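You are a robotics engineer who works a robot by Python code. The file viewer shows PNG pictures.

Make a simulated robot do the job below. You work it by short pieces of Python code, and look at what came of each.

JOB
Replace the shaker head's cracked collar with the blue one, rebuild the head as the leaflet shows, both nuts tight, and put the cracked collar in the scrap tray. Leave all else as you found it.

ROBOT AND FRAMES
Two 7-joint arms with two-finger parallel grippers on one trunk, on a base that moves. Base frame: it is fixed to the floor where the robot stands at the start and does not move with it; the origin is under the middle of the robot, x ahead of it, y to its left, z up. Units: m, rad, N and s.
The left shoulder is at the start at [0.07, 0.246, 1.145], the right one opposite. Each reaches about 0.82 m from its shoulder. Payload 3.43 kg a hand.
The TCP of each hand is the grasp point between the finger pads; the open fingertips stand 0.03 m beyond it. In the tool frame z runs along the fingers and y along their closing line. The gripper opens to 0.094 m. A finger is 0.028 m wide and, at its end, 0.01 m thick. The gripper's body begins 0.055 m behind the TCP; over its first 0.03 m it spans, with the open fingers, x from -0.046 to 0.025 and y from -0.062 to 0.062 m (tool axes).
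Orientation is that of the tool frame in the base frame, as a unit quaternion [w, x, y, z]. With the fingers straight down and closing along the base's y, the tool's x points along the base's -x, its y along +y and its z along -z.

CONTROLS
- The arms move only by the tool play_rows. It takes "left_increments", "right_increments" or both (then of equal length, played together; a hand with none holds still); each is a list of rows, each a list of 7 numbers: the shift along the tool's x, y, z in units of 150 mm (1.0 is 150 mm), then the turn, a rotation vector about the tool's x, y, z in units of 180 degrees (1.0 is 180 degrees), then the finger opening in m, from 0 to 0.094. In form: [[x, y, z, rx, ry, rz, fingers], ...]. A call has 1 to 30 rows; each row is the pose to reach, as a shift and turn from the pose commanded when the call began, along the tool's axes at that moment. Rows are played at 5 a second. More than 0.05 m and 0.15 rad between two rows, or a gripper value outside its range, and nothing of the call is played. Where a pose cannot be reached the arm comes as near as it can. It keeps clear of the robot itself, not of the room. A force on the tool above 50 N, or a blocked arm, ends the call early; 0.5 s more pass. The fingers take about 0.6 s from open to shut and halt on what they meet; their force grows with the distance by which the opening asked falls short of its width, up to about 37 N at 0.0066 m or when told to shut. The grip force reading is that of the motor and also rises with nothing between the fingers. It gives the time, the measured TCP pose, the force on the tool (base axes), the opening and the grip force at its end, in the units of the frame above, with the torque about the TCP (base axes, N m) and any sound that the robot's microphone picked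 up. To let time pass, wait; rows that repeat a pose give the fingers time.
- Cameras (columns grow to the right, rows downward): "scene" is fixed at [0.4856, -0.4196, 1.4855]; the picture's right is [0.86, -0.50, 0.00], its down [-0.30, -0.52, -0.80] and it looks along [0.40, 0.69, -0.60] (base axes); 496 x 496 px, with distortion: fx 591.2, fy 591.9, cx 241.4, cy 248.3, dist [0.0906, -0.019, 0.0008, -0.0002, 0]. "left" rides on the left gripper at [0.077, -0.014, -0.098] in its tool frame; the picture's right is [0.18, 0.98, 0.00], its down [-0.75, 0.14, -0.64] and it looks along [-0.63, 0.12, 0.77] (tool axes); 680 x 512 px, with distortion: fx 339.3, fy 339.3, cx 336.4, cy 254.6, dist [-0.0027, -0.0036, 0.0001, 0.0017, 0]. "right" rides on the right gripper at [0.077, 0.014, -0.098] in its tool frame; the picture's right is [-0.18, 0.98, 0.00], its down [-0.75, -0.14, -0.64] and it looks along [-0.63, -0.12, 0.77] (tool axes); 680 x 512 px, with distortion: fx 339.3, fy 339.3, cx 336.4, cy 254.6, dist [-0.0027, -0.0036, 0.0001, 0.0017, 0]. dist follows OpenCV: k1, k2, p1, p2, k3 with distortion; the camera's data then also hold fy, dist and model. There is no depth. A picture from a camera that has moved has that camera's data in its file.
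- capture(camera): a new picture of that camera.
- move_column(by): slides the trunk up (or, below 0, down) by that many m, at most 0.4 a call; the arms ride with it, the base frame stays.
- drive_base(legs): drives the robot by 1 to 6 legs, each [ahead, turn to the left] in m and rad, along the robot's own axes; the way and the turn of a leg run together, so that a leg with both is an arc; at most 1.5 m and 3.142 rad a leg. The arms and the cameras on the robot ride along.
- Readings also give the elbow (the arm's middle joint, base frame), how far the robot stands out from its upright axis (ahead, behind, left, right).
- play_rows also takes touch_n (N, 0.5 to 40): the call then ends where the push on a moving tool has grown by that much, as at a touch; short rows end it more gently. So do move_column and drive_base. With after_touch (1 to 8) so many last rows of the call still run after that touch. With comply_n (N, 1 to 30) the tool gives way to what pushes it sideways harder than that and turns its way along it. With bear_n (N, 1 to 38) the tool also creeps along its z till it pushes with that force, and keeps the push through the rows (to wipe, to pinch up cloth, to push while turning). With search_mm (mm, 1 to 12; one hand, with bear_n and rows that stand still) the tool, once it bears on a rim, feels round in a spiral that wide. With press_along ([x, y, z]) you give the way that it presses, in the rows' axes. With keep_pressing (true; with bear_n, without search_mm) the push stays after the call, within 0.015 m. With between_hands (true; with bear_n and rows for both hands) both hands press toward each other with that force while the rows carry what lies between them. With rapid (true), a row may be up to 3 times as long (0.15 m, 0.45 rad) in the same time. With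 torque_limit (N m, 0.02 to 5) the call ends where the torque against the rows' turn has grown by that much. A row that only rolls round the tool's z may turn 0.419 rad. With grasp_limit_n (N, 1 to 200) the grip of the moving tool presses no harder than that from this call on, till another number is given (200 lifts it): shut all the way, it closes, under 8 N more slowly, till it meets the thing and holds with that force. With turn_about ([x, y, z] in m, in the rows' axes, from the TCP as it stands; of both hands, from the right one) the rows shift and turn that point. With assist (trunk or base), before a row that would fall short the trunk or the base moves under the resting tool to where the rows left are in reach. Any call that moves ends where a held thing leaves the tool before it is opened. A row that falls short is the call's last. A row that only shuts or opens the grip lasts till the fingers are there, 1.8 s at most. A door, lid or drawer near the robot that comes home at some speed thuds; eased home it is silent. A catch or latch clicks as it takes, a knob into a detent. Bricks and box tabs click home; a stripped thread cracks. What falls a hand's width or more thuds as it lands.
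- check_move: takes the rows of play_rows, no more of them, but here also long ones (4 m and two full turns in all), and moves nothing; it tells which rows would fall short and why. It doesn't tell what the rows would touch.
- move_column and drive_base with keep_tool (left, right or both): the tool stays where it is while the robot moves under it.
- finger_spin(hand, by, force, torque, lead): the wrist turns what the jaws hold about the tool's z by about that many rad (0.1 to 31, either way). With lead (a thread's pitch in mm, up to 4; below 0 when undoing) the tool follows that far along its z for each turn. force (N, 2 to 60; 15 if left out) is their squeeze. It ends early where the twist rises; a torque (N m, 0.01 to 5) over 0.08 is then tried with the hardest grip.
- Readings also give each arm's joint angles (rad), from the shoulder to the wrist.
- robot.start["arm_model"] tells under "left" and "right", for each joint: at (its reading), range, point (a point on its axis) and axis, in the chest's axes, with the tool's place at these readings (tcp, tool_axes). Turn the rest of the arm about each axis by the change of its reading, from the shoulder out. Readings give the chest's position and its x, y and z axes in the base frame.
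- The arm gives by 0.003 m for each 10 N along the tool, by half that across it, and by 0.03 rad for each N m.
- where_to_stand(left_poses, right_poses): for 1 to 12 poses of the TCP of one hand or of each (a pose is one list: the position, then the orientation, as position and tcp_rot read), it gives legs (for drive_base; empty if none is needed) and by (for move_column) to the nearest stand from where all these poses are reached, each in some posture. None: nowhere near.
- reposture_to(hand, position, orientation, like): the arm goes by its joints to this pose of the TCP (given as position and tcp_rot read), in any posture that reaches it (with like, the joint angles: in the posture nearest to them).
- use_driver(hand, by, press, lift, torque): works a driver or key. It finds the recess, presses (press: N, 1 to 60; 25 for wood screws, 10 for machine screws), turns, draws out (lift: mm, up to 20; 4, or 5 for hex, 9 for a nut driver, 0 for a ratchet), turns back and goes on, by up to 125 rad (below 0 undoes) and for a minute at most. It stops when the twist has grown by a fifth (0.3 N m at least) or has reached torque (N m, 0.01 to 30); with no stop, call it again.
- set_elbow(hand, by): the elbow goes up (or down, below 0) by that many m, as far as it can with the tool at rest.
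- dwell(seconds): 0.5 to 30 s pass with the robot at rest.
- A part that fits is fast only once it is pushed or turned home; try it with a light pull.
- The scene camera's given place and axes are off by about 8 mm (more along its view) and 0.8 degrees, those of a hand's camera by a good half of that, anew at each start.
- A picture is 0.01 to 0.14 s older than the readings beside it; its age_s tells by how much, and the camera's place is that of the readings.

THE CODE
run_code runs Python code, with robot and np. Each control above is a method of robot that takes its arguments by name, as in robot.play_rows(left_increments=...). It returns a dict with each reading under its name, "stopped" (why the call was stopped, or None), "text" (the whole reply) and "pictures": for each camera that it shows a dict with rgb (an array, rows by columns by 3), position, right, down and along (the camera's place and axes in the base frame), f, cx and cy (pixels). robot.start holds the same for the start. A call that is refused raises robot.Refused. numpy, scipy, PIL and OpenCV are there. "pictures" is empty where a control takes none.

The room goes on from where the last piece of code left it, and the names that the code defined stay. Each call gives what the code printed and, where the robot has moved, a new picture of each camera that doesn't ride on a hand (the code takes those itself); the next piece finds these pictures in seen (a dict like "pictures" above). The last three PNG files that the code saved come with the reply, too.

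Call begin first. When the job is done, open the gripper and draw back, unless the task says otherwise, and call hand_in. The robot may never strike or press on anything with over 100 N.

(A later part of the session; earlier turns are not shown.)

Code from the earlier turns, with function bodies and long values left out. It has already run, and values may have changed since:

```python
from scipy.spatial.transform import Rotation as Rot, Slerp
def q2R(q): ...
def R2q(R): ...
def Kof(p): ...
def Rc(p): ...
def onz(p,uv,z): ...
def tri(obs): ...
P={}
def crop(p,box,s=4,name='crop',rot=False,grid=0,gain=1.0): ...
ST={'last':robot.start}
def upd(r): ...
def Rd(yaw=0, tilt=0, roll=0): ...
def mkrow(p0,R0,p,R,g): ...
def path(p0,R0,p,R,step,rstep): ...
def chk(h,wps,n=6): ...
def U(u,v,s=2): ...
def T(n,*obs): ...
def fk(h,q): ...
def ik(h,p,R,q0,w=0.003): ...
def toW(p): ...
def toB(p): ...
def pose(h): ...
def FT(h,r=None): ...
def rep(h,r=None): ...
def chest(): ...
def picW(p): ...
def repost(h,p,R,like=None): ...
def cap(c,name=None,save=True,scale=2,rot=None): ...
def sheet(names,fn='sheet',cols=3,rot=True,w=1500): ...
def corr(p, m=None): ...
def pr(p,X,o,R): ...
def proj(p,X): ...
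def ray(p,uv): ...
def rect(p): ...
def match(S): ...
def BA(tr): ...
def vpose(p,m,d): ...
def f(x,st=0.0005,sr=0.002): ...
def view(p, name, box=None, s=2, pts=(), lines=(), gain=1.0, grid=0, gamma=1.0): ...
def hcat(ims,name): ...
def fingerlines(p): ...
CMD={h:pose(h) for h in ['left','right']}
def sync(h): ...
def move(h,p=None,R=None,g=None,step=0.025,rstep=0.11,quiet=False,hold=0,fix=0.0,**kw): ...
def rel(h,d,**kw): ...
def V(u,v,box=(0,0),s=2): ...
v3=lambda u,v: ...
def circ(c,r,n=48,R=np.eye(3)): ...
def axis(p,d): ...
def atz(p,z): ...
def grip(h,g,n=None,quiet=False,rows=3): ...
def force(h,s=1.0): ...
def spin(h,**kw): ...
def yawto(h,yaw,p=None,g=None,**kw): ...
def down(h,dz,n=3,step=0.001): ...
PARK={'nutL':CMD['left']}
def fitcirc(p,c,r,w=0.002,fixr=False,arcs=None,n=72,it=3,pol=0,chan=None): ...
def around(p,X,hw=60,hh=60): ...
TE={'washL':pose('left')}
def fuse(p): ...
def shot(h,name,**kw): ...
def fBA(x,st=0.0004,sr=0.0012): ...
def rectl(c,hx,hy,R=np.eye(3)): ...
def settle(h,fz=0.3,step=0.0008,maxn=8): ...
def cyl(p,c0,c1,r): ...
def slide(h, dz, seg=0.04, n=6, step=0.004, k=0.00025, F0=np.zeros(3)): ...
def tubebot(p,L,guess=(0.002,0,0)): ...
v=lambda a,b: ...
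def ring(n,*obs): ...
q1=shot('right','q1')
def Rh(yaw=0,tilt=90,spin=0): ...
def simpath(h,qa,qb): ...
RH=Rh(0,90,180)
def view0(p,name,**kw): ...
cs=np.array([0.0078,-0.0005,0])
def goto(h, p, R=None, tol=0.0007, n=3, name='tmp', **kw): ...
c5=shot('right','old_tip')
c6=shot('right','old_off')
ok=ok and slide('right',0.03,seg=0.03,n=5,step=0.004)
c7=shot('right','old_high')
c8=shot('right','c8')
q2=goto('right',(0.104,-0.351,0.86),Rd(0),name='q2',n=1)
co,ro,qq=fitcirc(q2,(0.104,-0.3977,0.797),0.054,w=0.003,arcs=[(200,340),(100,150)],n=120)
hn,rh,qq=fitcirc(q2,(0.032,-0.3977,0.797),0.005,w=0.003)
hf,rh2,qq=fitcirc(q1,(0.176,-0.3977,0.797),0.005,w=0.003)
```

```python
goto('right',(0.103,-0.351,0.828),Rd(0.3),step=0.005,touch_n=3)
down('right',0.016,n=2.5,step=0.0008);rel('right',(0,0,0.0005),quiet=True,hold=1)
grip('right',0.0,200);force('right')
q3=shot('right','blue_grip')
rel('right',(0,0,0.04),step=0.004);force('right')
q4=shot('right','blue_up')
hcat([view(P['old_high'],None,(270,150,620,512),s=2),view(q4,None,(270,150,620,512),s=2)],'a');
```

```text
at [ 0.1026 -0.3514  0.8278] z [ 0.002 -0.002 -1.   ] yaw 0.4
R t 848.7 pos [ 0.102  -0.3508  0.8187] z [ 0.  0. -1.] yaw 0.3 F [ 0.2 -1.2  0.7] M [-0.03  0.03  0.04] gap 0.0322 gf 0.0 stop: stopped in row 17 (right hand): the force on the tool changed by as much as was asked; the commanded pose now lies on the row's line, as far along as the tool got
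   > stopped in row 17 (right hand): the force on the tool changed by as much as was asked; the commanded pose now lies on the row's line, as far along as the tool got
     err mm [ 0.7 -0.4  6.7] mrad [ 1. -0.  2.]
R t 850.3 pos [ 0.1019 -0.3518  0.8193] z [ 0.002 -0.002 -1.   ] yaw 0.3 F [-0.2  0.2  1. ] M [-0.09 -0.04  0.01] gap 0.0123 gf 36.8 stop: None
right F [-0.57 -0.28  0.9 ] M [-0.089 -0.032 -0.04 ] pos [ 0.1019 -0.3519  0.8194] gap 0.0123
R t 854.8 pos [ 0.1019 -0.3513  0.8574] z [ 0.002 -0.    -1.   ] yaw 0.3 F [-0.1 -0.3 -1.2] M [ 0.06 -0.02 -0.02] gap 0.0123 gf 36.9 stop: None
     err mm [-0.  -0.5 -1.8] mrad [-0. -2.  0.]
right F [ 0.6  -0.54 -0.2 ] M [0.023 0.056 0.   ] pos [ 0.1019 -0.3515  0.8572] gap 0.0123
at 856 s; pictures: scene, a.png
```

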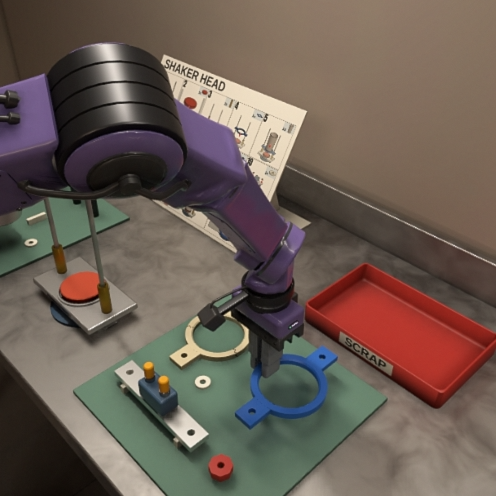

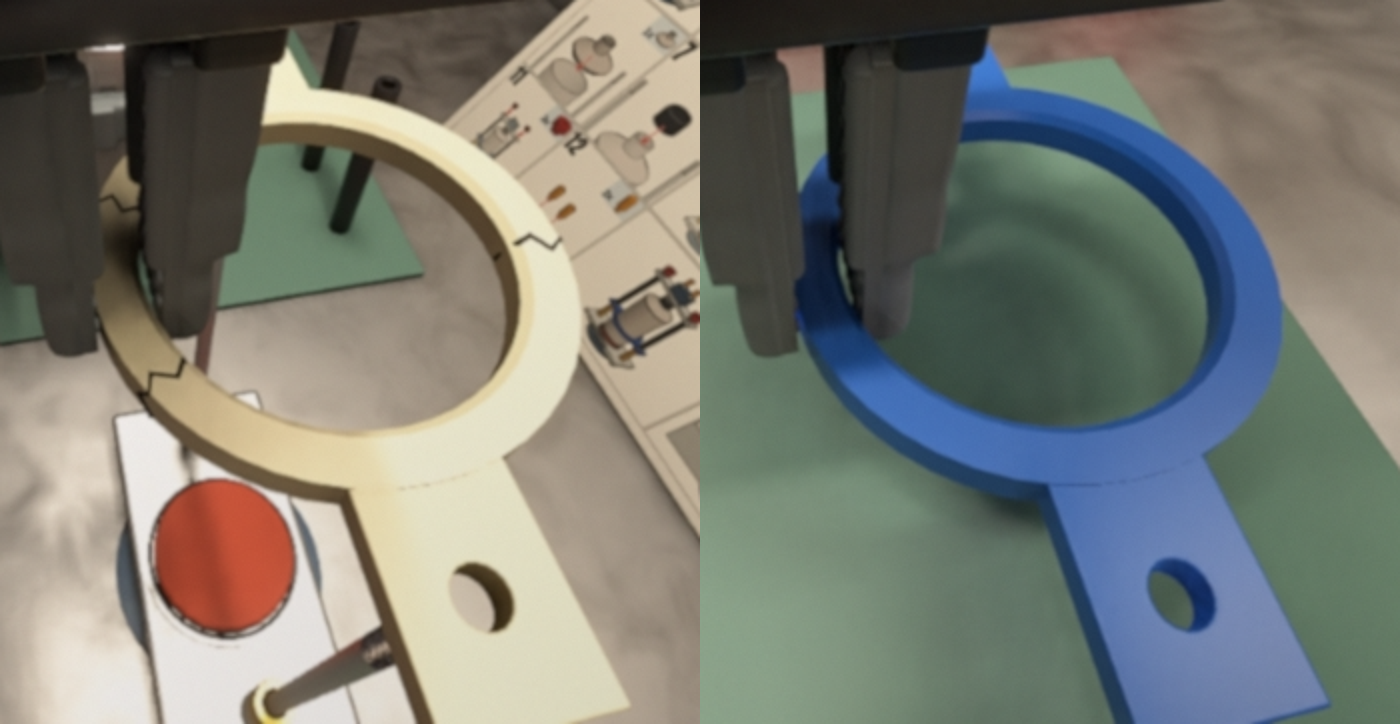

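```python
def toolpic(p):
    # picture expressed in a frame fixed to the tool (x = -tool x, y = tool y, z = -tool z)
    Q=np.array([[-1,0,0],[0,1,0],[0,0,-1.]])@p['R'].T;q=dict(p);q['position']=Q@(p['position']-p['tcp'])
    for k in ['right','down','along']: q[k]=Q@p[k]
    q['tcp']=np.zeros(3);q['R']=np.diag([-1,1,-1.]);return q
def inhand_collar(p,z=-0.0215):
    q=toolpic(p)
    co,ro,q1_=fitcirc(q,(0,-0.047,z),0.054,w=0.003,arcs=[(205,340)],n=120,fixr=True)
    co2,ro2,_=fitcirc(q,(0,-0.047,z),0.054,w=0.003,arcs=[(205,340)],n=120)
    hn,rh,q2_=fitcirc(q,(-0.072,-0.047,z),0.0051,w=0.0015,fixr=True)
    print(co,round(ro2,4),round(q1_,2),hn,round(q2_,2),'dist',np.linalg.norm(co-hn).round(4),'yaw',np.degrees(np.arctan2(*(co-hn)[1::-1])).round(2));return co,hn,q
move('right',(0.09,-0.3,1.0),Rd(20),quiet=True);move('right',(0.02,-0.2,1.13),Rd(60),quiet=True);move('right',(-0.04,-0.001,1.135),Rd(90.3),quiet=True)
q5=goto('right',(-0.040,-0.001,1.12),Rd(90.3),name='blue_high',step=0.005)
res={n:inhand_collar(P[n]) for n in ['old_grip','old_tip','old_high','blue_grip','blue_up','blue_high']}
hcat([view(res[n][2],None,(270,150,620,512),s=2,lines=[circ(res[n][0],.054),circ(res[n][1],.0051)]) for n in ['old_high','blue_high']],'a');
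```

```text
at [-0.0399 -0.0009  1.1203] z [-0.    -0.004 -1.   ] yaw 90.39
[ 0.0002 -0.047  -0.0215] 0.054 0.91 [-0.0719 -0.047  -0.0215] 0.76 dist 0.0722 yaw -0.03
[ 0.0001 -0.0467 -0.0215] 0.054 0.87 [-0.072  -0.047  -0.0215] 0.71 dist 0.072 yaw 0.2
[ 0.     -0.0466 -0.0215] 0.0541 0.87 [-0.0718 -0.0468 -0.0215] 0.96 dist 0.0719 yaw 0.22
[ 0.0005 -0.0473 -0.0215] 0.0538 0.98 [-0.0715 -0.0472 -0.0215] 1.0 dist 0.072 yaw -0.08
[ 0.0004 -0.0471 -0.0215] 0.0539 0.96 [-0.0716 -0.0471 -0.0215] 0.86 dist 0.072 yaw -0.06
[ 0.0006 -0.0471 -0.0215] 0.0544 0.8 [-0.0715 -0.047  -0.0215] 0.94 dist 0.0721 yaw -0.09
at 865 s; pictures: scene, a.png
```

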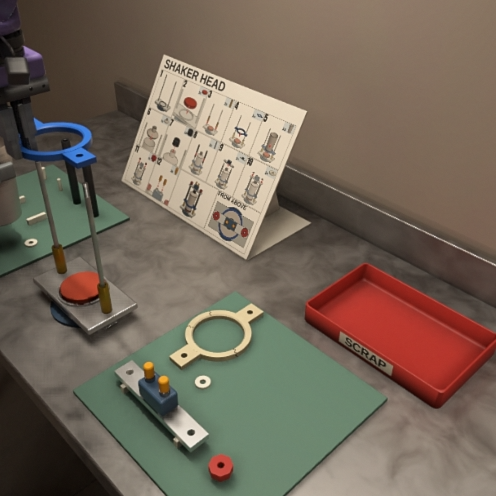

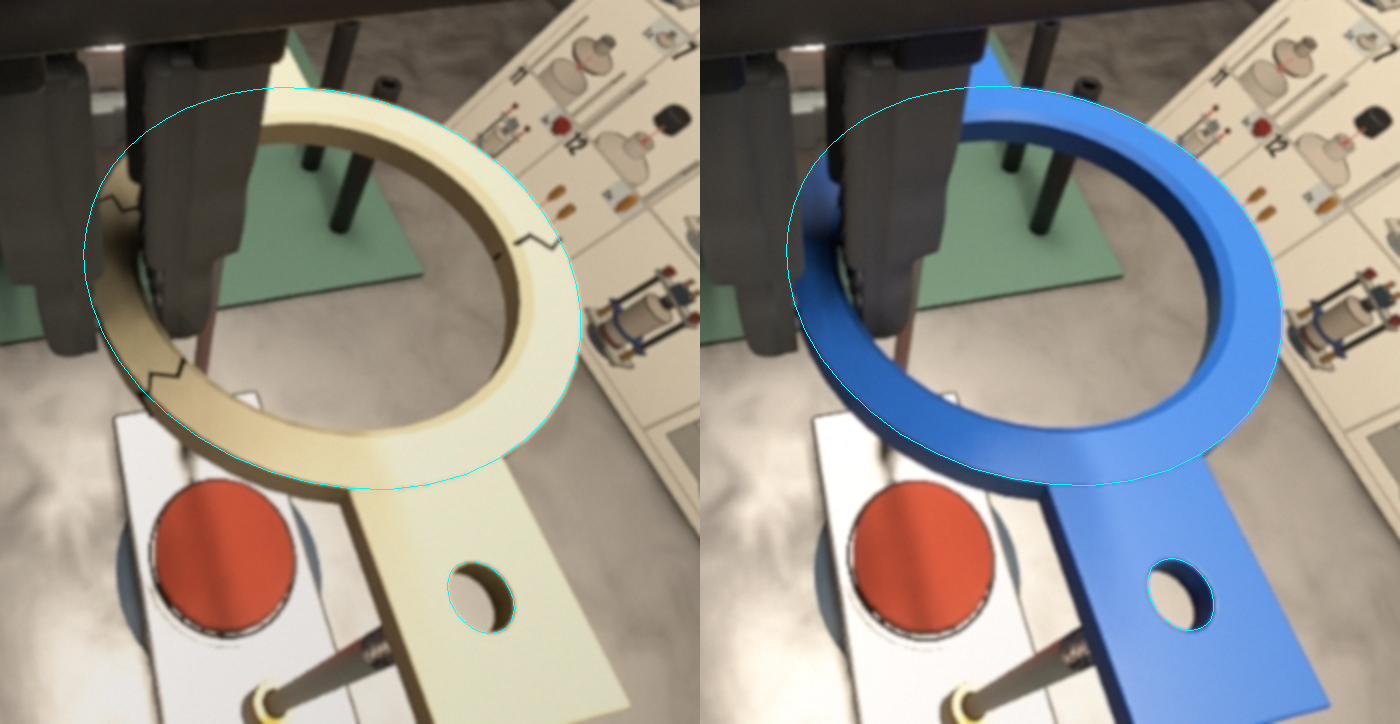

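```python
rel('right',(0,0,0),R=Rot.from_euler('z',0.15,degrees=True).as_matrix()@CMD['right'][1],quiet=True)
q6=goto('right',(-0.0399,-0.0015,1.0915),Rd(90.55),name='blue_off',step=0.003,touch_n=2.5,tol=0.0006)
hcat([view(p,None,(470,400,560,500),s=6,gamma=.9,lines=[circ((0.0078,-0.0728,1.056),.003)]) for p in (P['old_off'],q6)],'a');
```

```text
at [-0.0402 -0.0013  1.0911] z [ 0.001  0.001 -1.   ] yaw 90.88
at 871 s; pictures: scene, a.png
```

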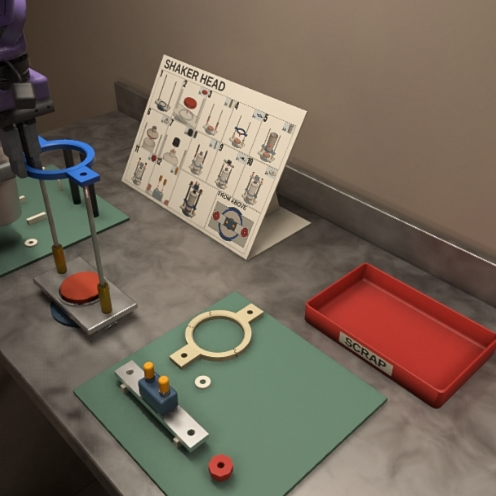

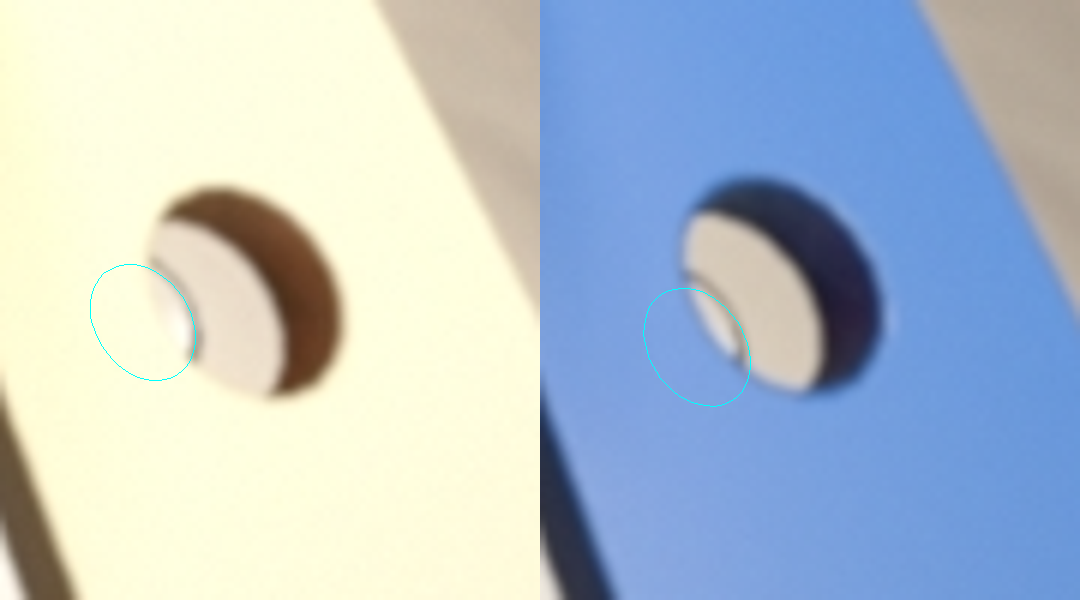

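```python
rel('right',(0.0003,-0.0005,0),R=Rot.from_euler('z',-0.25,degrees=True).as_matrix()@CMD['right'][1],quiet=True,hold=1)
r=down('right',0.016,n=2.5,step=0.0008);force('right')
q7=shot('right','blue_tip');sc=cap('scene','s1',save=False)
hcat([view(q7,None,(470,400,560,500),s=6,gamma=.9),view(sc,None,(10,120,120,220),s=6)],'a');
```

```text
R t 876.6 pos [-0.0404 -0.0005  1.0752] z [ 0.002  0.001 -1.   ] yaw 90.4 F [ 0.8  0.8 -1.2] M [-0.01  0.02  0.  ] gap 0.0123 gf 36.8 stop: None
     err mm [ 0.1  1.4 -1.4] mrad [-0. -4. -1.]
right F [ 0.06  0.29 -1.3 ] M [ 0.014  0.017 -0.01 ] pos [-0.0399 -0.0002  1.0749] gap 0.0123
at 878 s; pictures: scene, a.png
```

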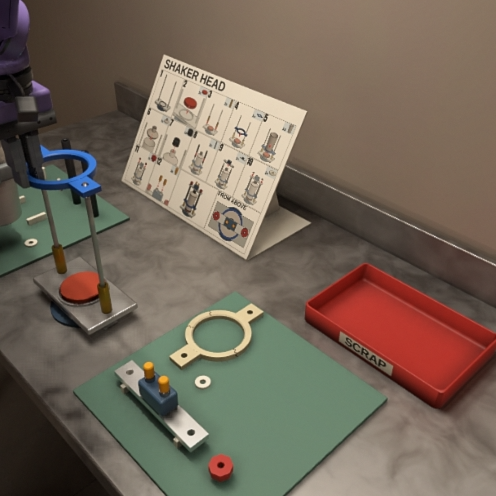

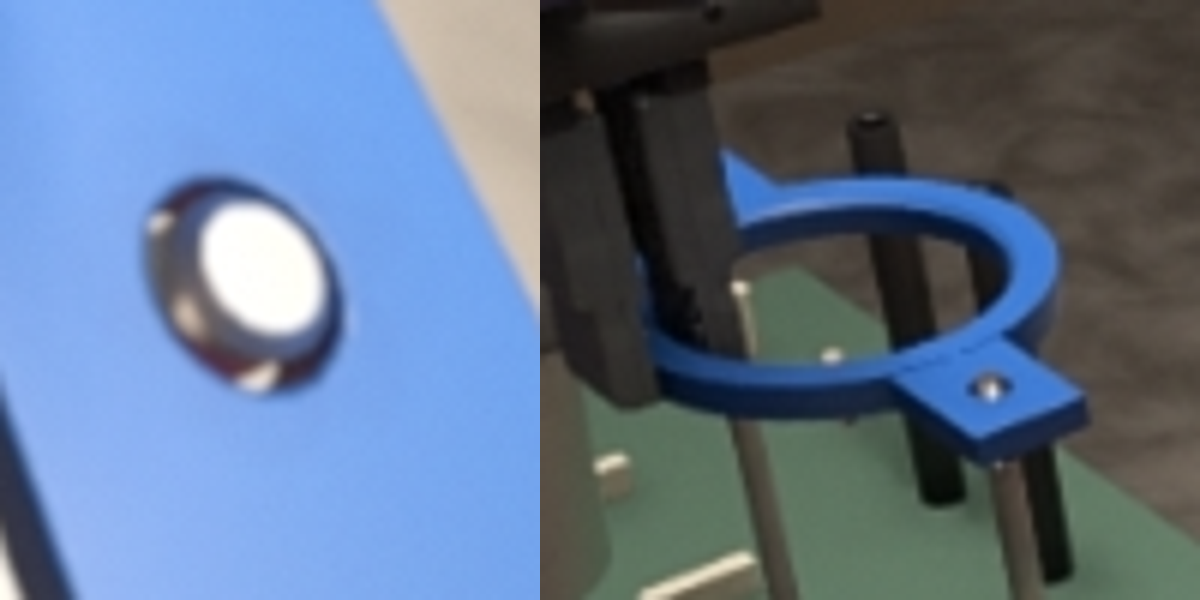

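```python
ok=slide('right',-0.165,seg=0.02,n=4,step=0.003);print(ok)
q8=shot('right','q8');view(q8,'a',(270,150,620,512),s=2);
```

```text
[-0.0408 -0.0035  1.0525] [-0.1  0.1 -0.7] [0.01 0.03 0.02]
   [-0.0399 -0.0012  1.0348] [-0.3  0.5 -1. ] [0.02 0.05 0.03]
   [-0.0412 -0.002   1.0151] [ 0.5 -0.3 -0.5] [-0.03  0.03  0.02]
   [-0.0397 -0.0015  0.996 ] [ 0.4 -0.7 -0.7] [0.04 0.02 0.01]
   [-0.0403 -0.0017  0.9756] [-0.4 -0.  -0.9] [-0.01  0.01  0.01]
   [-0.0398 -0.0015  0.9547] [ 0.5 -1.  -0.1] [0.01 0.04 0.03]
   [-0.0399 -0.0007  0.9351] [ 0.4 -0.1 -1.3] [-0.    0.07  0.01]
   [-0.0398 -0.0022  0.9157] [ 0.7 -0.6 -2. ] [0.02 0.02 0.  ]
   [-0.0395 -0.0009  0.911 ] [-0.1  0.2 -0.2] [ 0.01  0.03 -0.01]
True
at 897 s; pictures: scene, a.png
```

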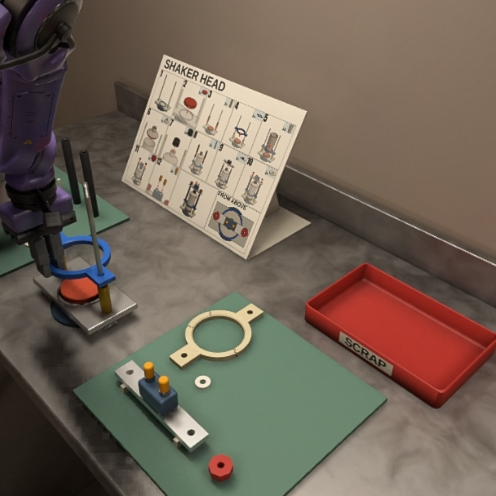

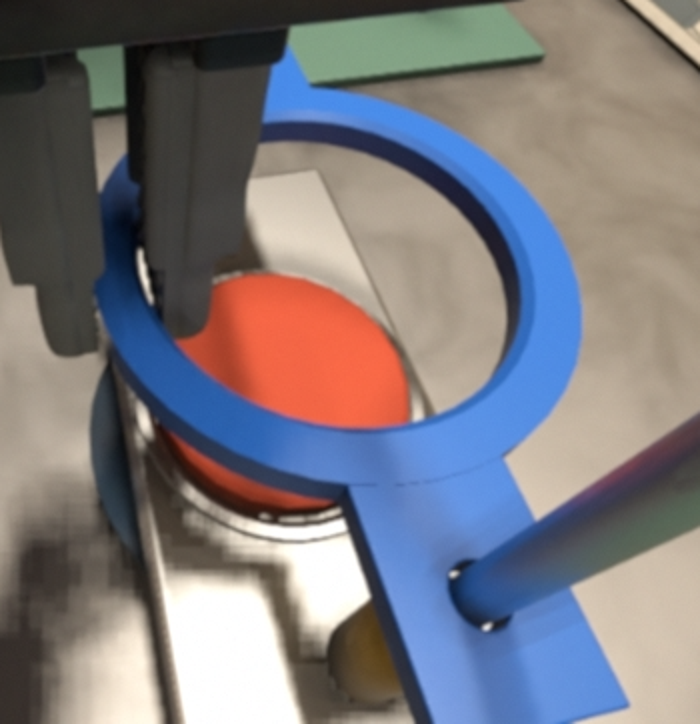

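```python
r=down('right',0.018,n=2.5,step=0.0008);force('right');z=pose('right')[0][2]
if r['stopped'] and z<0.902:
    grip('right',0.032,quiet=True);rel('right',(0,0,0.03),quiet=True,step=0.005)
    move('right',(-0.04,-0.001,1.12),Rd(90.4),step=0.015,quiet=True)
    move('right',(0.0,-0.03,1.13),Rd(90),g=0.094,quiet=True);q9=shot('right','q9')
    print(fitcirc(q9,(0.0078,0,0.877),0.054,w=0.003,arcs=[(-55,55),(125,235)]))
    view(q9,'a',(200,150,500,512),s=3,lines=[circ((0.0076,-0.0003,0.877),.054),circ((0.0076,-0.0003,0.826),.038)])
```

```text
R t 901.9 pos [-0.0398 -0.0024  0.8977] z [ 0.004  0.001 -1.   ] yaw 90.4 F [-0.6  0.  -0.1] M [ 0.03 -0.03 -0.03] gap 0.0123 gf 37.1 stop: stopped in row 20 (right hand): the force on the tool changed by as much as was asked; the commanded pose now lies on the row's line, as far along as the tool got
   > stopped in row 20 (right hand): the force on the tool changed by as much as was asked; the commanded pose now lies on the row's line, as far along as the tool got
     err mm [ 0.6 -0.4  4.1] mrad [-0. -7. -2.]
right F [0.22 0.05 0.6 ] M [-0.026 -0.025  0.   ] pos [-0.0401 -0.0028  0.8977] gap 0.0123
(array([ 0.0076, -0.0018,  0.877 ]), np.float64(0.05364793672144073), 0.5333333333333333)
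at 910 s; pictures: scene, a.png
```

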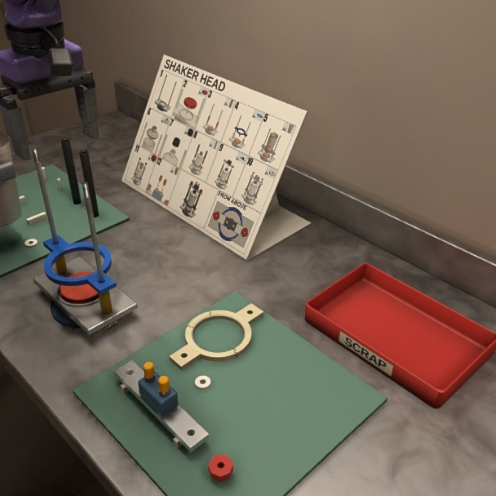

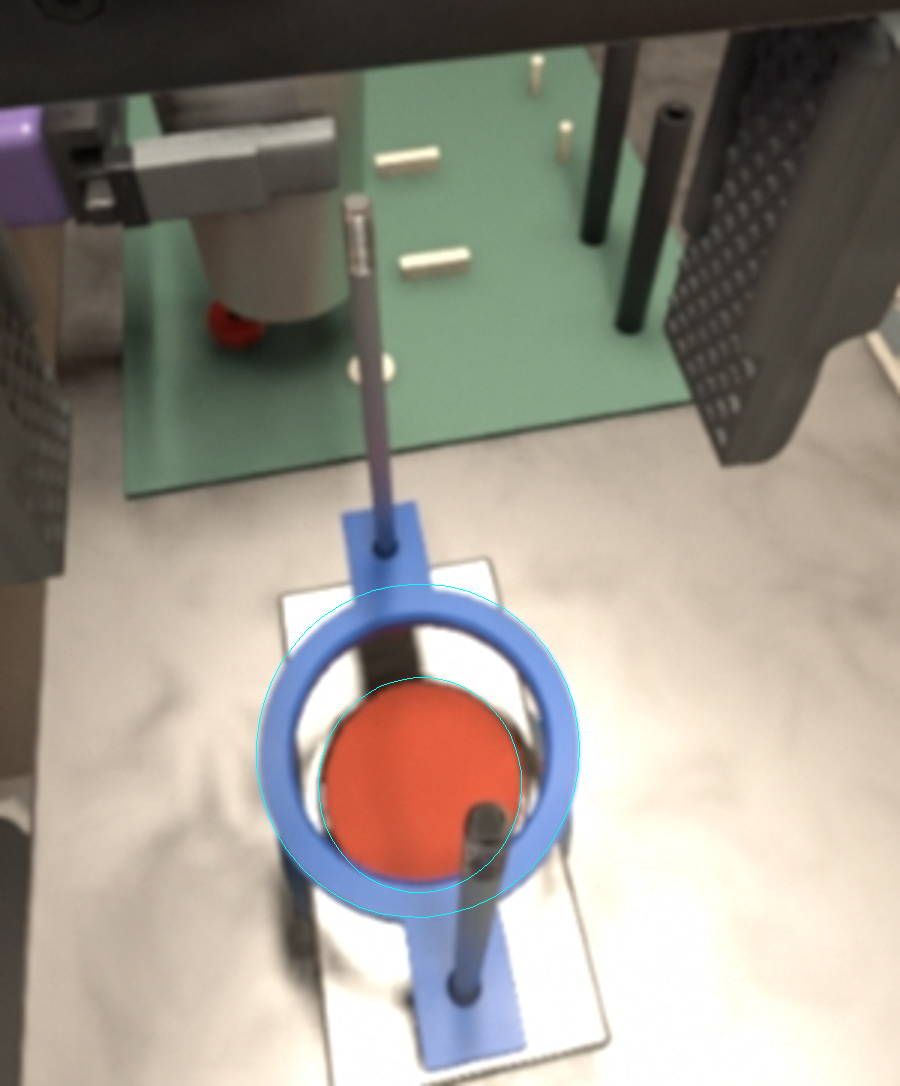

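```python
move('right',(0.0,-0.2,1.12),Rd(90,20),quiet=True);move('right',(0.0,-0.17,0.98),Rd(90,40),quiet=True)
move('left',(-0.072,0.14,1.005),RH,step=0.01,quiet=True);move('left',(-0.072,-0.001,1.007),step=0.01,quiet=True)
Rsh=P['sh_grip']['R'];print(Rsh)
e=goto('left',(-0.07,-0.0012,1.005),Rsh,step=0.004,name='e3')
r=move('left',CMD['left'][0]+[0.0749,0,0],touch_n=3,step=0.004,hold=1)
e=goto('left',(TE['shaker'][0],-0.0012,1.0),Rsh,step=0.002,touch_n=3,name='e4')
e2=shot('right','e5')
hcat([view0(P['e1d'],None,box=(100,100,580,512),s=1),view0(e,None,box=(100,100,580,512),s=1),view(e2,None,(230,180,430,450),s=3,gamma=.8,lines=[circ((0.0076,-0.001,0.891),.038)])],'a');
```

```text
[[-0.0021 -0.0037  1.    ]
 [-0.006  -1.     -0.0038]
 [ 1.     -0.006   0.0021]]
  at [-0.0702 -0.0009  1.0053] z [ 1.    -0.003  0.001] yaw 179.81
L t 928.1 pos [0.0063 0.0003 1.0069] z [ 1.    -0.002  0.   ] yaw 179.9 F [ 0.2  0.8 -3.3] M [ 0.    0.   -0.01] gap 0.0926 gf 28.8 stop: None
     err mm [0.3 2.  0.2] mrad [ 4. -0. -2.]
  at [ 0.004  -0.0005  0.9997] z [ 1.    -0.004 -0.   ] yaw 179.75
at 934 s; pictures: scene, a.png
```

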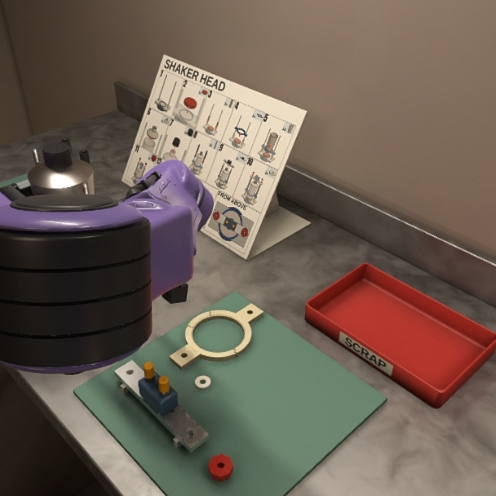

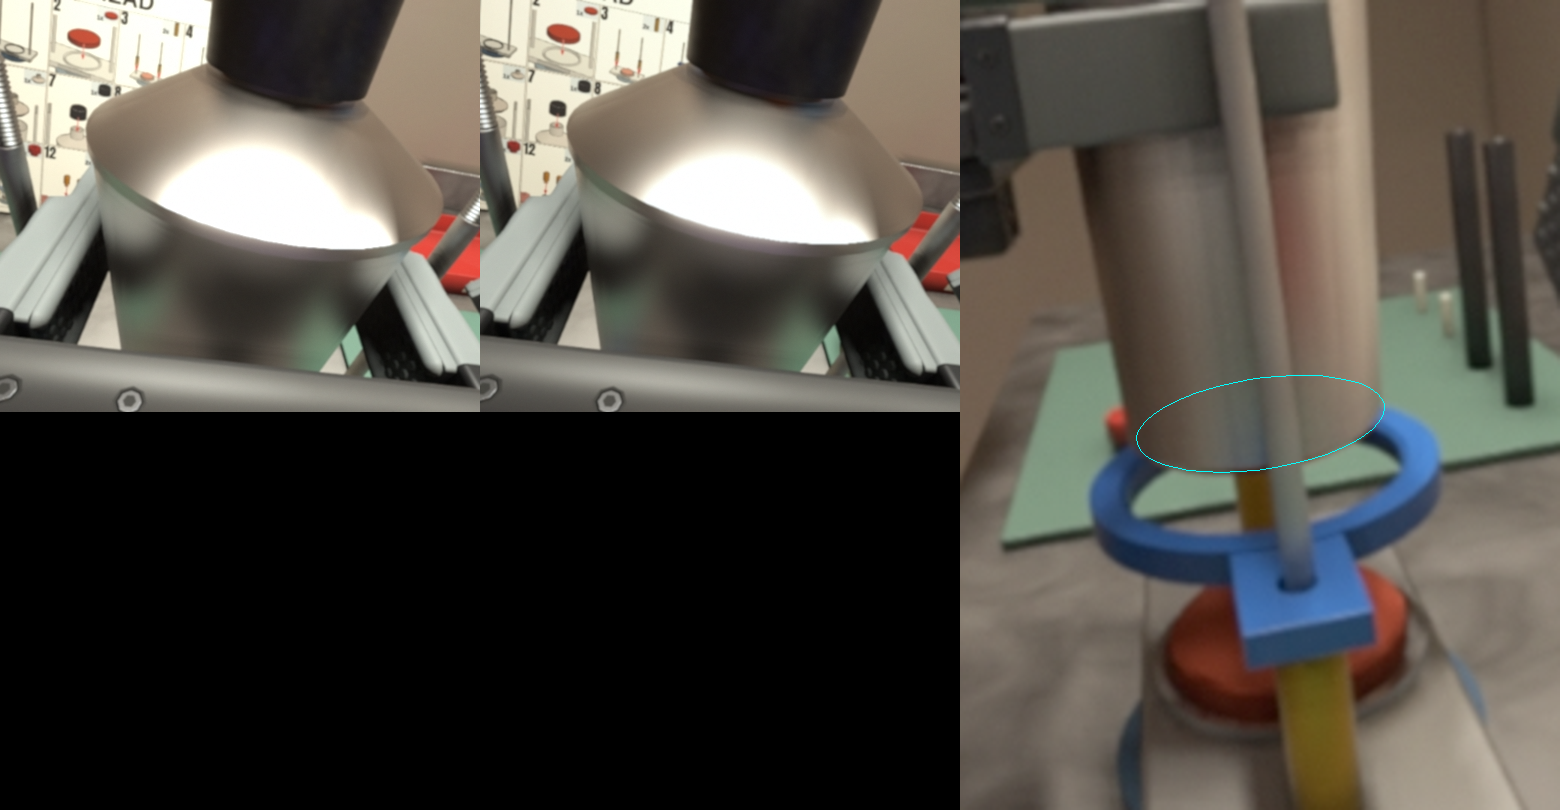

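```python
rel('left',(0.0012,-0.0005,0),R=Rot.from_euler('y',-0.4,degrees=True).as_matrix()@CMD['left'][1],quiet=True,hold=1)
r=rel('left',(0,0,-0.054),touch_n=3,step=0.002,hold=2)
e2=shot('right','e6');view(e2,'a',(230,180,430,450),s=3,gamma=.8,lines=[circ((0.0076,-0.001,0.836),.0385)]);
```

```text
L t 940.7 pos [0.0049 0.0004 0.9454] z [ 1.    -0.001  0.009] yaw 179.9 F [-1.3 -0.6 -3. ] M [-0.03 -0.03  0.02] gap 0.0926 gf 28.3 stop: None
     err mm [-1.3  1.3 -1.2] mrad [ 8. -2. -1.]
at 941 s; pictures: scene, a.png
```

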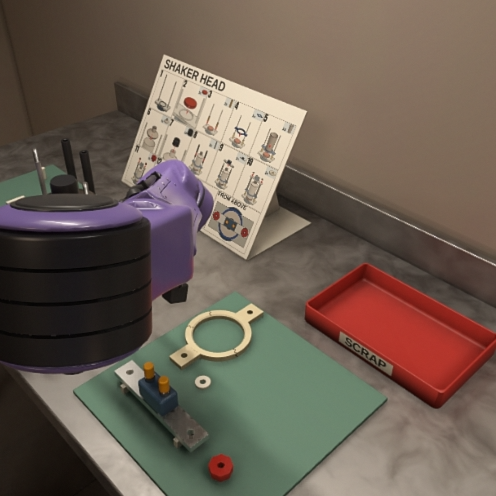

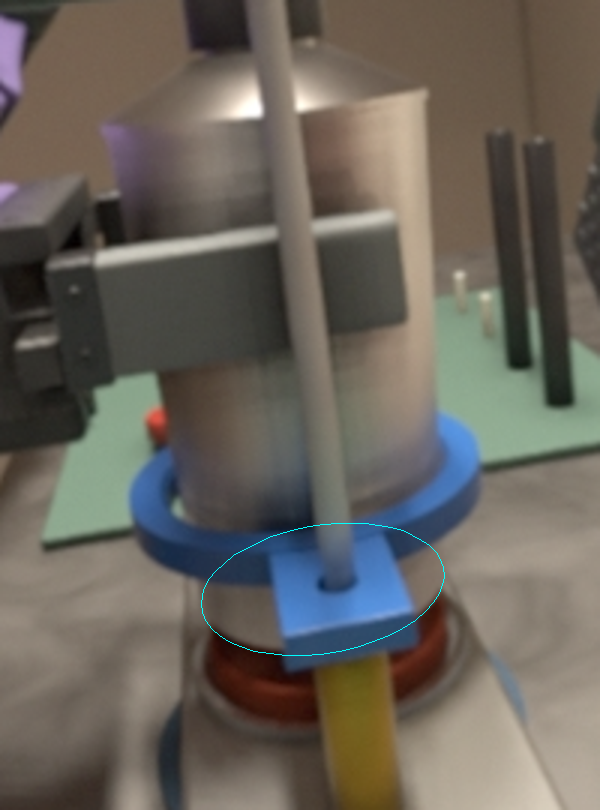

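```python
rel('left',(0,-0.001,0),quiet=True,hold=1)
r=down('left',0.016,n=3,step=0.0008);F=force('left')
if F[2]<-1: settle('left',fz=-0.5,step=0.0006)
```

```text
L t 945.8 pos [ 0.0046 -0.0008  0.9357] z [ 1.    -0.001  0.006] yaw 179.9 F [-0.6  0.5 -1.8] M [-0.02 -0.03  0.01] gap 0.0926 gf 28.4 stop: stopped in row 18 (left hand): the force on the tool changed by as much as was asked; the commanded pose now lies on the row's line, as far along as the tool got
   > stopped in row 18 (left hand): the force on the tool changed by as much as was asked; the commanded pose now lies on the row's line, as far along as the tool got
     err mm [-1.5  1.1  5.1] mrad [ 5.  1. -1.]
left F [-0.43 -0.11 -1.  ] M [-0.043 -0.011  0.02 ] pos [ 0.005  -0.0007  0.9352] gap 0.0926
at 947 s; pictures: scene
```

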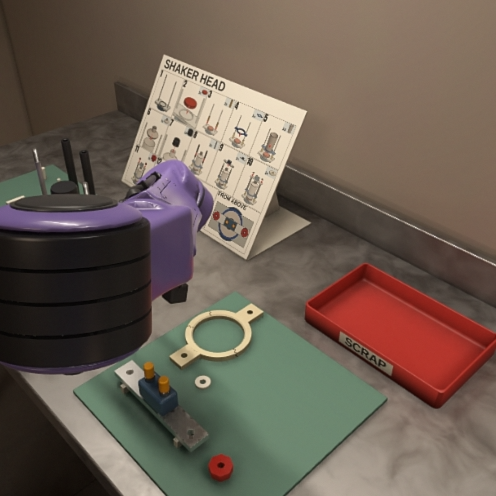

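```python
rel('left',(0,0,-0.0005),quiet=True,hold=2);print(FT('left'))
grip('left',0.094,200,rows=5);force('left')
r=rel('left',(-0.004,0,-0.005),touch_n=2,step=0.001,quiet=True)
if not r['stopped']: r=rel('left',(-0.03,0,0),touch_n=2,step=0.002)
if not r['stopped']: r=rel('left',(-0.055,0,0.004),touch_n=3,step=0.005)
e1=shot('left','e7');e2=shot('right','e8')
hcat([view0(P['e1'],None,box=(180,140,500,512),s=1.6,gamma=.8),view0(e1,None,box=(180,140,500,512),s=1.6,lines=[circ(cs+[0,0,.9755],.0465),circ(cs+[0,0,.826],.038)],gamma=.8),view(e2,None,(230,160,430,450),s=2.2,gamma=.8,lines=[circ(cs+[0,0,.9755],.0465),circ(cs+[0,0,.826],.038)])],'a');
```

```text
(array([-1.0487, -1.51  ,  0.2   ]), array([-0.0043, -0.0195,  0.03  ]))
L t 948.7 pos [ 0.0049 -0.0001  0.9323] z [ 1.    -0.004  0.009] yaw 179.8 F [-0.9 -0.1  0.5] M [ 0.01 -0.    0.02] gap 0.0941 gf 0.0 stop: None
left F [ 0.19  0.88 -0.3 ] M [ 0.02  -0.004 -0.03 ] pos [ 0.0049 -0.0002  0.9324] gap 0.0941
L t 955.1 pos [-0.0294 -0.0012  0.9293] z [ 1.    -0.005  0.007] yaw 179.7 F [ 0.2 -0.1  0.7] M [-0.02  0.   -0.08] gap 0.0941 gf 0.1 stop: None
     err mm [-0.1 -0.4 -0.9] mrad [-2. -1. -4.]
L t 958.0 pos [-0.0852 -0.      0.9329] z [ 1.    -0.002  0.009] yaw 179.9 F [ 0.5 -0.9  0.6] M [ 0.    0.02 -0.02] gap 0.0941 gf 0.1 stop: None
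     err mm [-0.8  0.8 -1.3] mrad [ 1. -3. -1.]
at 959 s; pictures: scene, a.png
```

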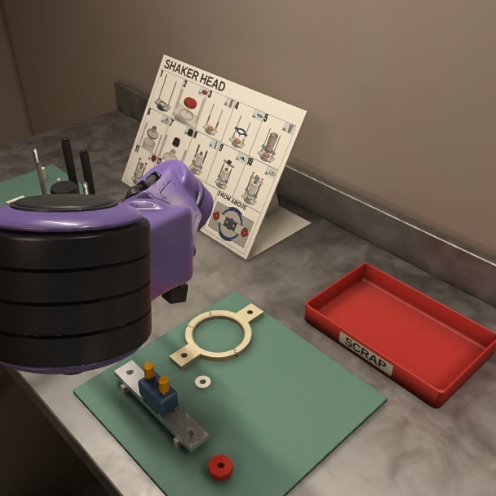

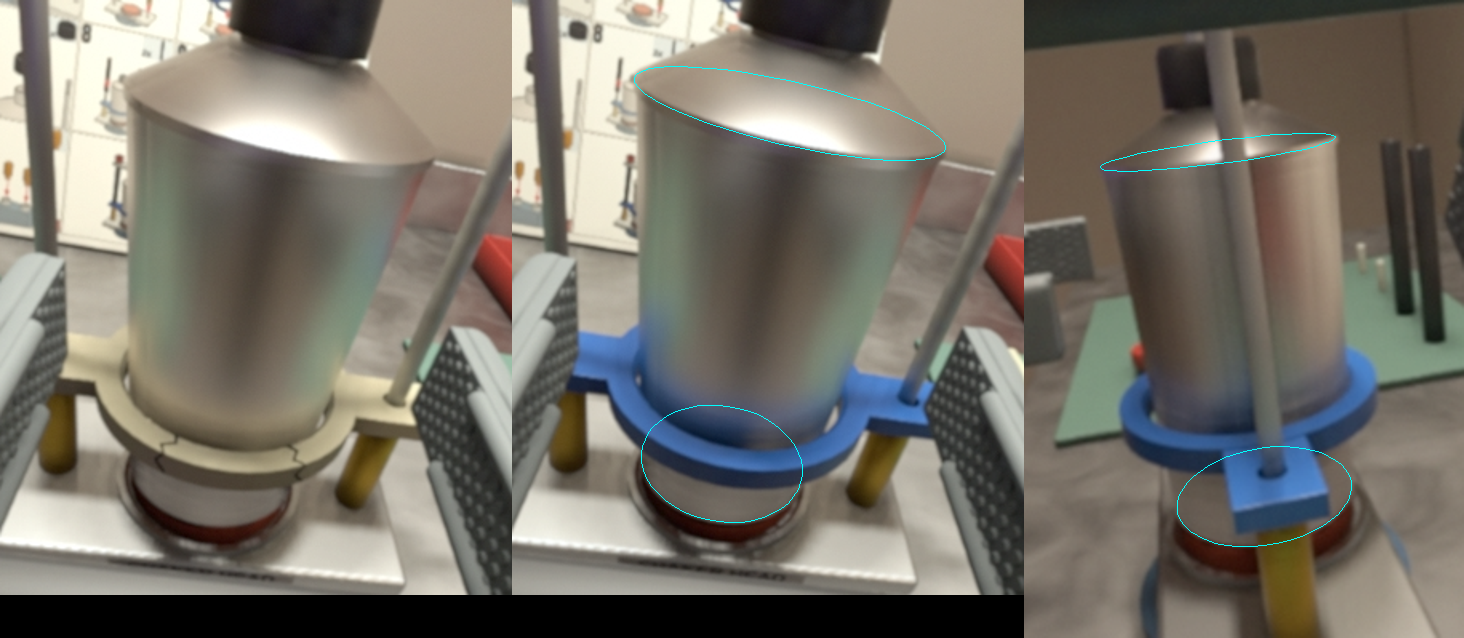

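```python
move('left',(-0.085,0.14,0.96),RH,quiet=True,step=0.015);move('left',(-0.04,0.19,0.99),quiet=True);move('left',(0.06,0.25,1.06),quiet=True);move('left',(0.15,0.33,1.13))
qa=np.array(ST['last']['left_joint angles']);print(qa)
tp=(0.08,0.35,1.17);qb,e,el=ik('left',tp,Rd(0,15),np.array([2.6,1.05,0.65,1.85,-0.826,-1.627,0.965]));print(qb,e);simpath('left',qa,qb)
```

```text
L t 966.3 pos [0.1508 0.3292 1.1316] z [1.    0.    0.003] yaw -180.0 F [ 0.2 -0.7  0.5] M [-0.01  0.01  0.  ] gap 0.0941 gf 0.1 stop: None
     err mm [ 0.8 -0.8  1.6] mrad [-2. -3.  0.]
[ 1.819  1.435  1.016  2.19  -0.677  0.935  1.707]
[ 2.6614  1.1119  0.6556  1.8659 -0.807  -1.6083  1.0402] 6.213564530535478e-06
  tcp [0.15 0.33 1.13] z [ 1. -0.  0.] cam [0.05 0.33 1.22] el [-0.29  0.53  1.22]
  tcp [0.16 0.27 1.16] z [ 0.94 -0.35 -0.01] cam [0.06 0.27 1.24] el [-0.28  0.53  1.24]
  tcp [0.15 0.22 1.16] z [ 0.79 -0.6  -0.15] cam [0.04 0.22 1.24] el [-0.27  0.52  1.25]
  tcp [0.13 0.2  1.15] z [ 0.61 -0.7  -0.38] cam [0.02 0.21 1.22] el [-0.26  0.52  1.27]
  tcp [0.11 0.22 1.14] z [ 0.45 -0.61 -0.65] cam [-0.01  0.23  1.21] el [-0.26  0.51  1.3 ]
  tcp [0.1  0.28 1.14] z [ 0.33 -0.36 -0.87] cam [-0.02  0.28  1.21] el [-0.26  0.51  1.32]
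  tcp [0.08 0.35 1.17] z [ 0.26 -0.   -0.97] cam [-0.03  0.35  1.24] el [-0.27  0.5   1.34]
at 966 s; pictures: scene
```

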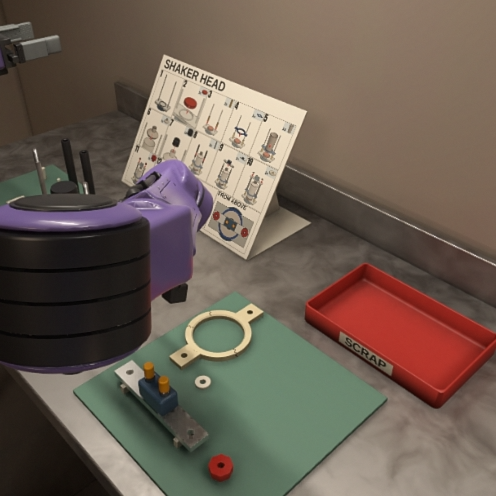

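```python
repost('left',tp,Rd(0,15),qb);sync('left')
move('right',(0.03,-0.26,1.1),Rd(80,25),quiet=True)
move('left',(0.1645,0.295,1.05),Rd(-90),g=0.035,quiet=True)
u1=goto('left',(0.1645,0.295,0.985),Rd(-90),name='u1',step=0.01,n=2)
ct,rt,qq=fitcirc(u1,(0.1645,0.295,0.936),0.0051,w=0.0025);print(ct,rt,qq,ct-atz(u1,0.936))
cb,rb,qq=fitcirc(u1,(0.1645,0.295,0.788),0.009,w=0.0025,fixr=True,arcs=[(10,170)]);print(cb,qq)
view(u1,'a',(290,240,400,440),s=4,lines=[circ(ct,rt),circ(ct,.009),circ(cb,.009)],gamma=.6);
```

```text
L t 969.8 pos [0.0803 0.3498 1.1702] z [ 0.257  0.002 -0.966] yaw 0.2 F [-0.8  0.1  0.2] M [0.01 0.04 0.01] gap 0.0941 gf 0.0 stop: None
[2.716, 1.084, 0.588, 1.864, -0.787, -1.574, 1.012]
  at [0.1633 0.2962 0.9846] z [ 0.001  0.    -1.   ] yaw -89.77
[0.1647 0.2951 0.936 ] 0.005109491088852653 1.0 [ 0.0013 -0.0011  0.    ]
[0.1643 0.2957 0.788 ] 0.6363636363636364
at 980 s; pictures: scene, a.png
```

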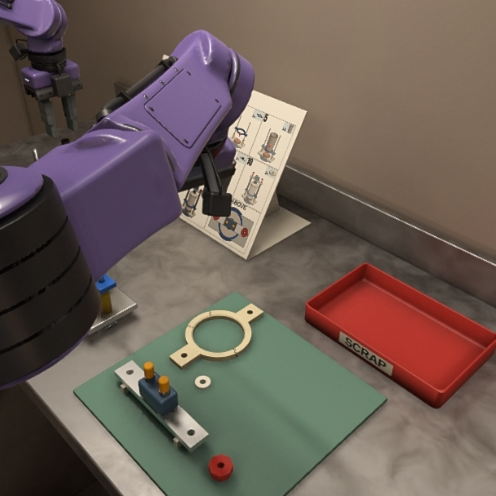

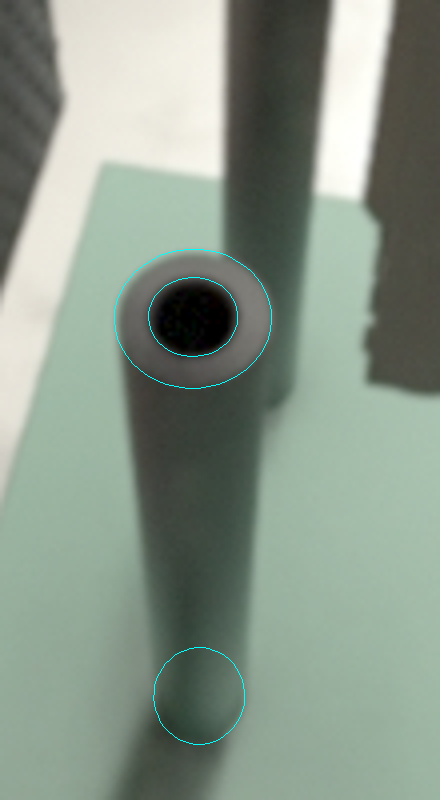

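```python
rel('left',np.r_[(ct-atz(u1,0.936))[:2],0.928-u1['tcp'][2]],touch_n=4,step=0.005,hold=1)
grip('left',0.0,25);F=force('left');u2=shot('left','u2');L=u2['tcp'][2]-0.788;print(L)
rel('left',np.r_[np.clip(F[:2]*0.00025,-.001,.001),0],quiet=True)
ok=slide('left',0.08,seg=0.04)
u3=shot('left','u3');cb,rb,qq=tubebot(u3,L,(0,0,0));TB=u3['R'].T@(cb-u3['tcp']);print(cb,qq,'in tool',TB)
view(u3,'a',around(u3,cb,50,60),s=5,lines=[circ(cb,.009)],gamma=.7);
```

```text
L t 982.5 pos [0.1662 0.2951 0.9301] z [ 0.002  0.001 -1.   ] yaw -89.7 F [-0.3  0.3 -0.4] M [-0.02  0.01  0.  ] gap 0.035 gf 0.1 stop: None
     err mm [0.7 1.1 0.8] mrad [-3. -4.  2.]
L t 983.8 pos [0.1664 0.2956 0.9299] z [ 0.003 -0.    -1.   ] yaw -90.2 F [-0.1  0.7  0. ] M [ 0.02 -0.    0.02] gap 0.0171 gf 21.9 stop: None
left F [-0.3  -0.45 -0.6 ] M [-0.041 -0.001 -0.03 ] pos [0.1663 0.2955 0.9298] gap 0.0171
0.141521587191072
   [0.1645 0.2937 0.9701] [ 0.3 -0.5  0.2] [-0.03  0.02 -0.02]
   [0.1639 0.2941 1.0082] [ 0.  -0.8 -1. ] [ 0.01 -0.02 -0.01]
[0.1638 0.2932 0.8669] 0.9682539682539683 in tool [-0.0001 -0.0005  0.1415]
at 992 s; pictures: scene, a.png
```

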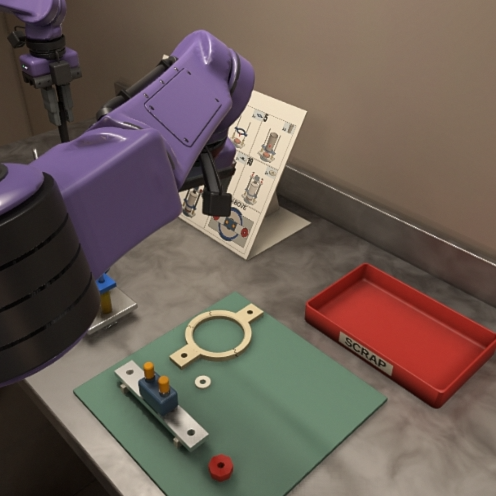

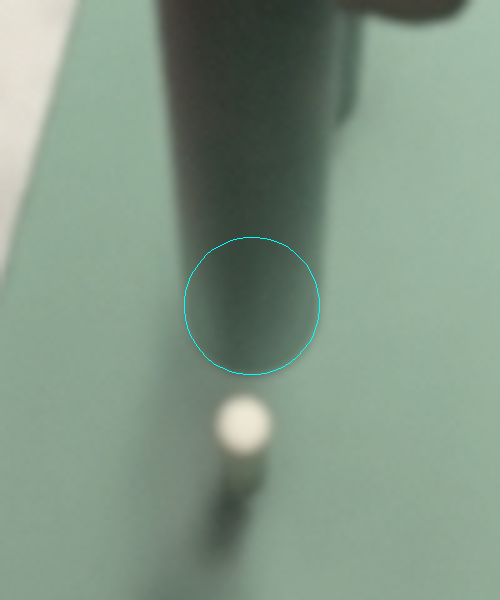

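```python
move('left',(0.1645,0.295,1.15),quiet=True);move('left',(0.1,0.15,1.22),quiet=True);move('left',(0.05,-0.05,1.225),quiet=True);move('left',(0.008,-0.0728,1.22),Rd(-90),quiet=True)
rodR=np.array([0.0080,-0.0728,1.056]);rodL=np.array([0.0070,0.0715,1.056])
u4=goto('left',rodR+[0,0,0.007]-Rd(-90)@TB,Rd(-90),name='u4',step=0.004)
move('right',(0.1,-0.22,1.1),Rd(120,25),quiet=True);move('right',(0.10,-0.135,1.085),Rd(150,30))
u5=shot('right','u5');cb=u4['tcp']+u4['R']@TB;print(cb)
hcat([view(u4,None,around(u4,cb,35,45),s=8,lines=[circ(cb,.009),circ(rodR,.003),[rodR,rodR-[0,0,.05]]],gamma=.7),view(u5,None,around(u5,rodR,45,45),s=8,lines=[circ(cb,.009),circ(rodR,.003),[rodR+[0,0,.04],rodR-[0,0,.04]]],gamma=.7)],'a');
```

```text
at [ 0.0086 -0.0727  1.2048] z [-0.003 -0.004 -1.   ] yaw -89.78
R t 1008.0 pos [ 0.1022 -0.1345  1.0847] z [-0.44   0.244 -0.864] yaw 150.3 F [-0.1  0.2  0.3] M [ 0.03 -0.03 -0.04] gap 0.0935 gf 0.1 stop: None
     err mm [ 2.2  0.5 -0.3] mrad [-4.  6.  5.]
[ 0.0076 -0.0734  1.0633]
at 1008 s; pictures: scene, a.png
```

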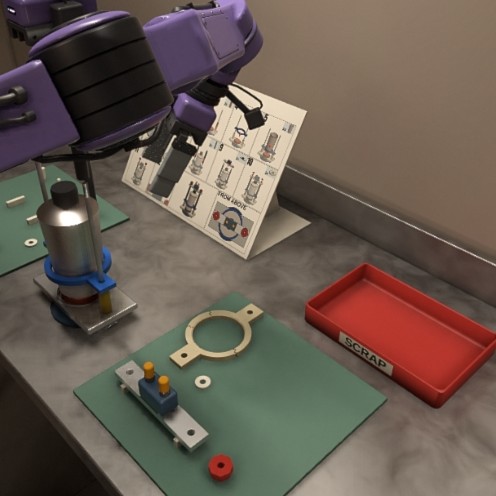

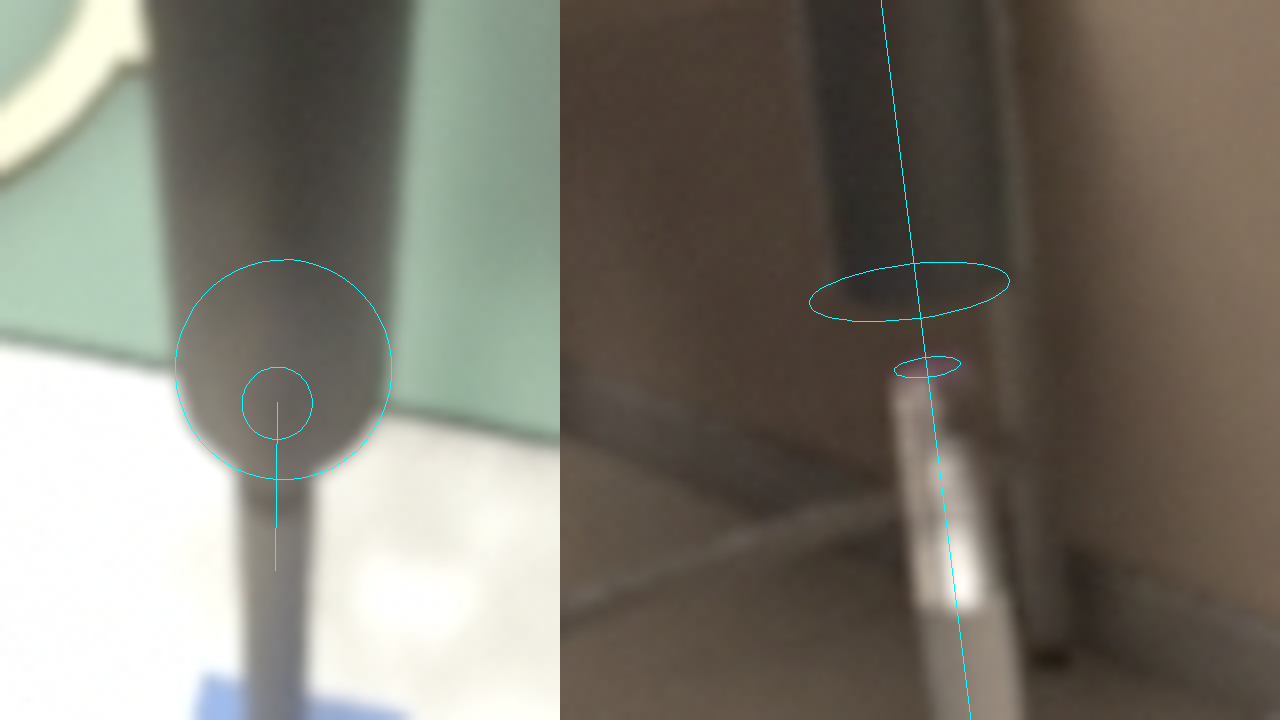

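```python
r=down('left',0.022,n=2.5,step=0.0008);force('left')
u5=shot('right','u5');view(u5,'a',around(u5,rodR,45,45),s=6,gamma=.7);
```

```text
L t 1014.5 pos [ 0.008  -0.0736  1.1827] z [ 0.003 -0.003 -1.   ] yaw -89.9 F [ 0.8 -1.2 -0.6] M [-0.12  0.03 -0.01] gap 0.0171 gf 21.6 stop: None
     err mm [-2.3 -1.2 -0.8] mrad [-4. -3. -2.]
left F [ 0.3  -0.99  0.5 ] M [-0.126 -0.013 -0.01 ] pos [ 0.0078 -0.0735  1.1827] gap 0.0171
at 1016 s; pictures: scene, a.png
```

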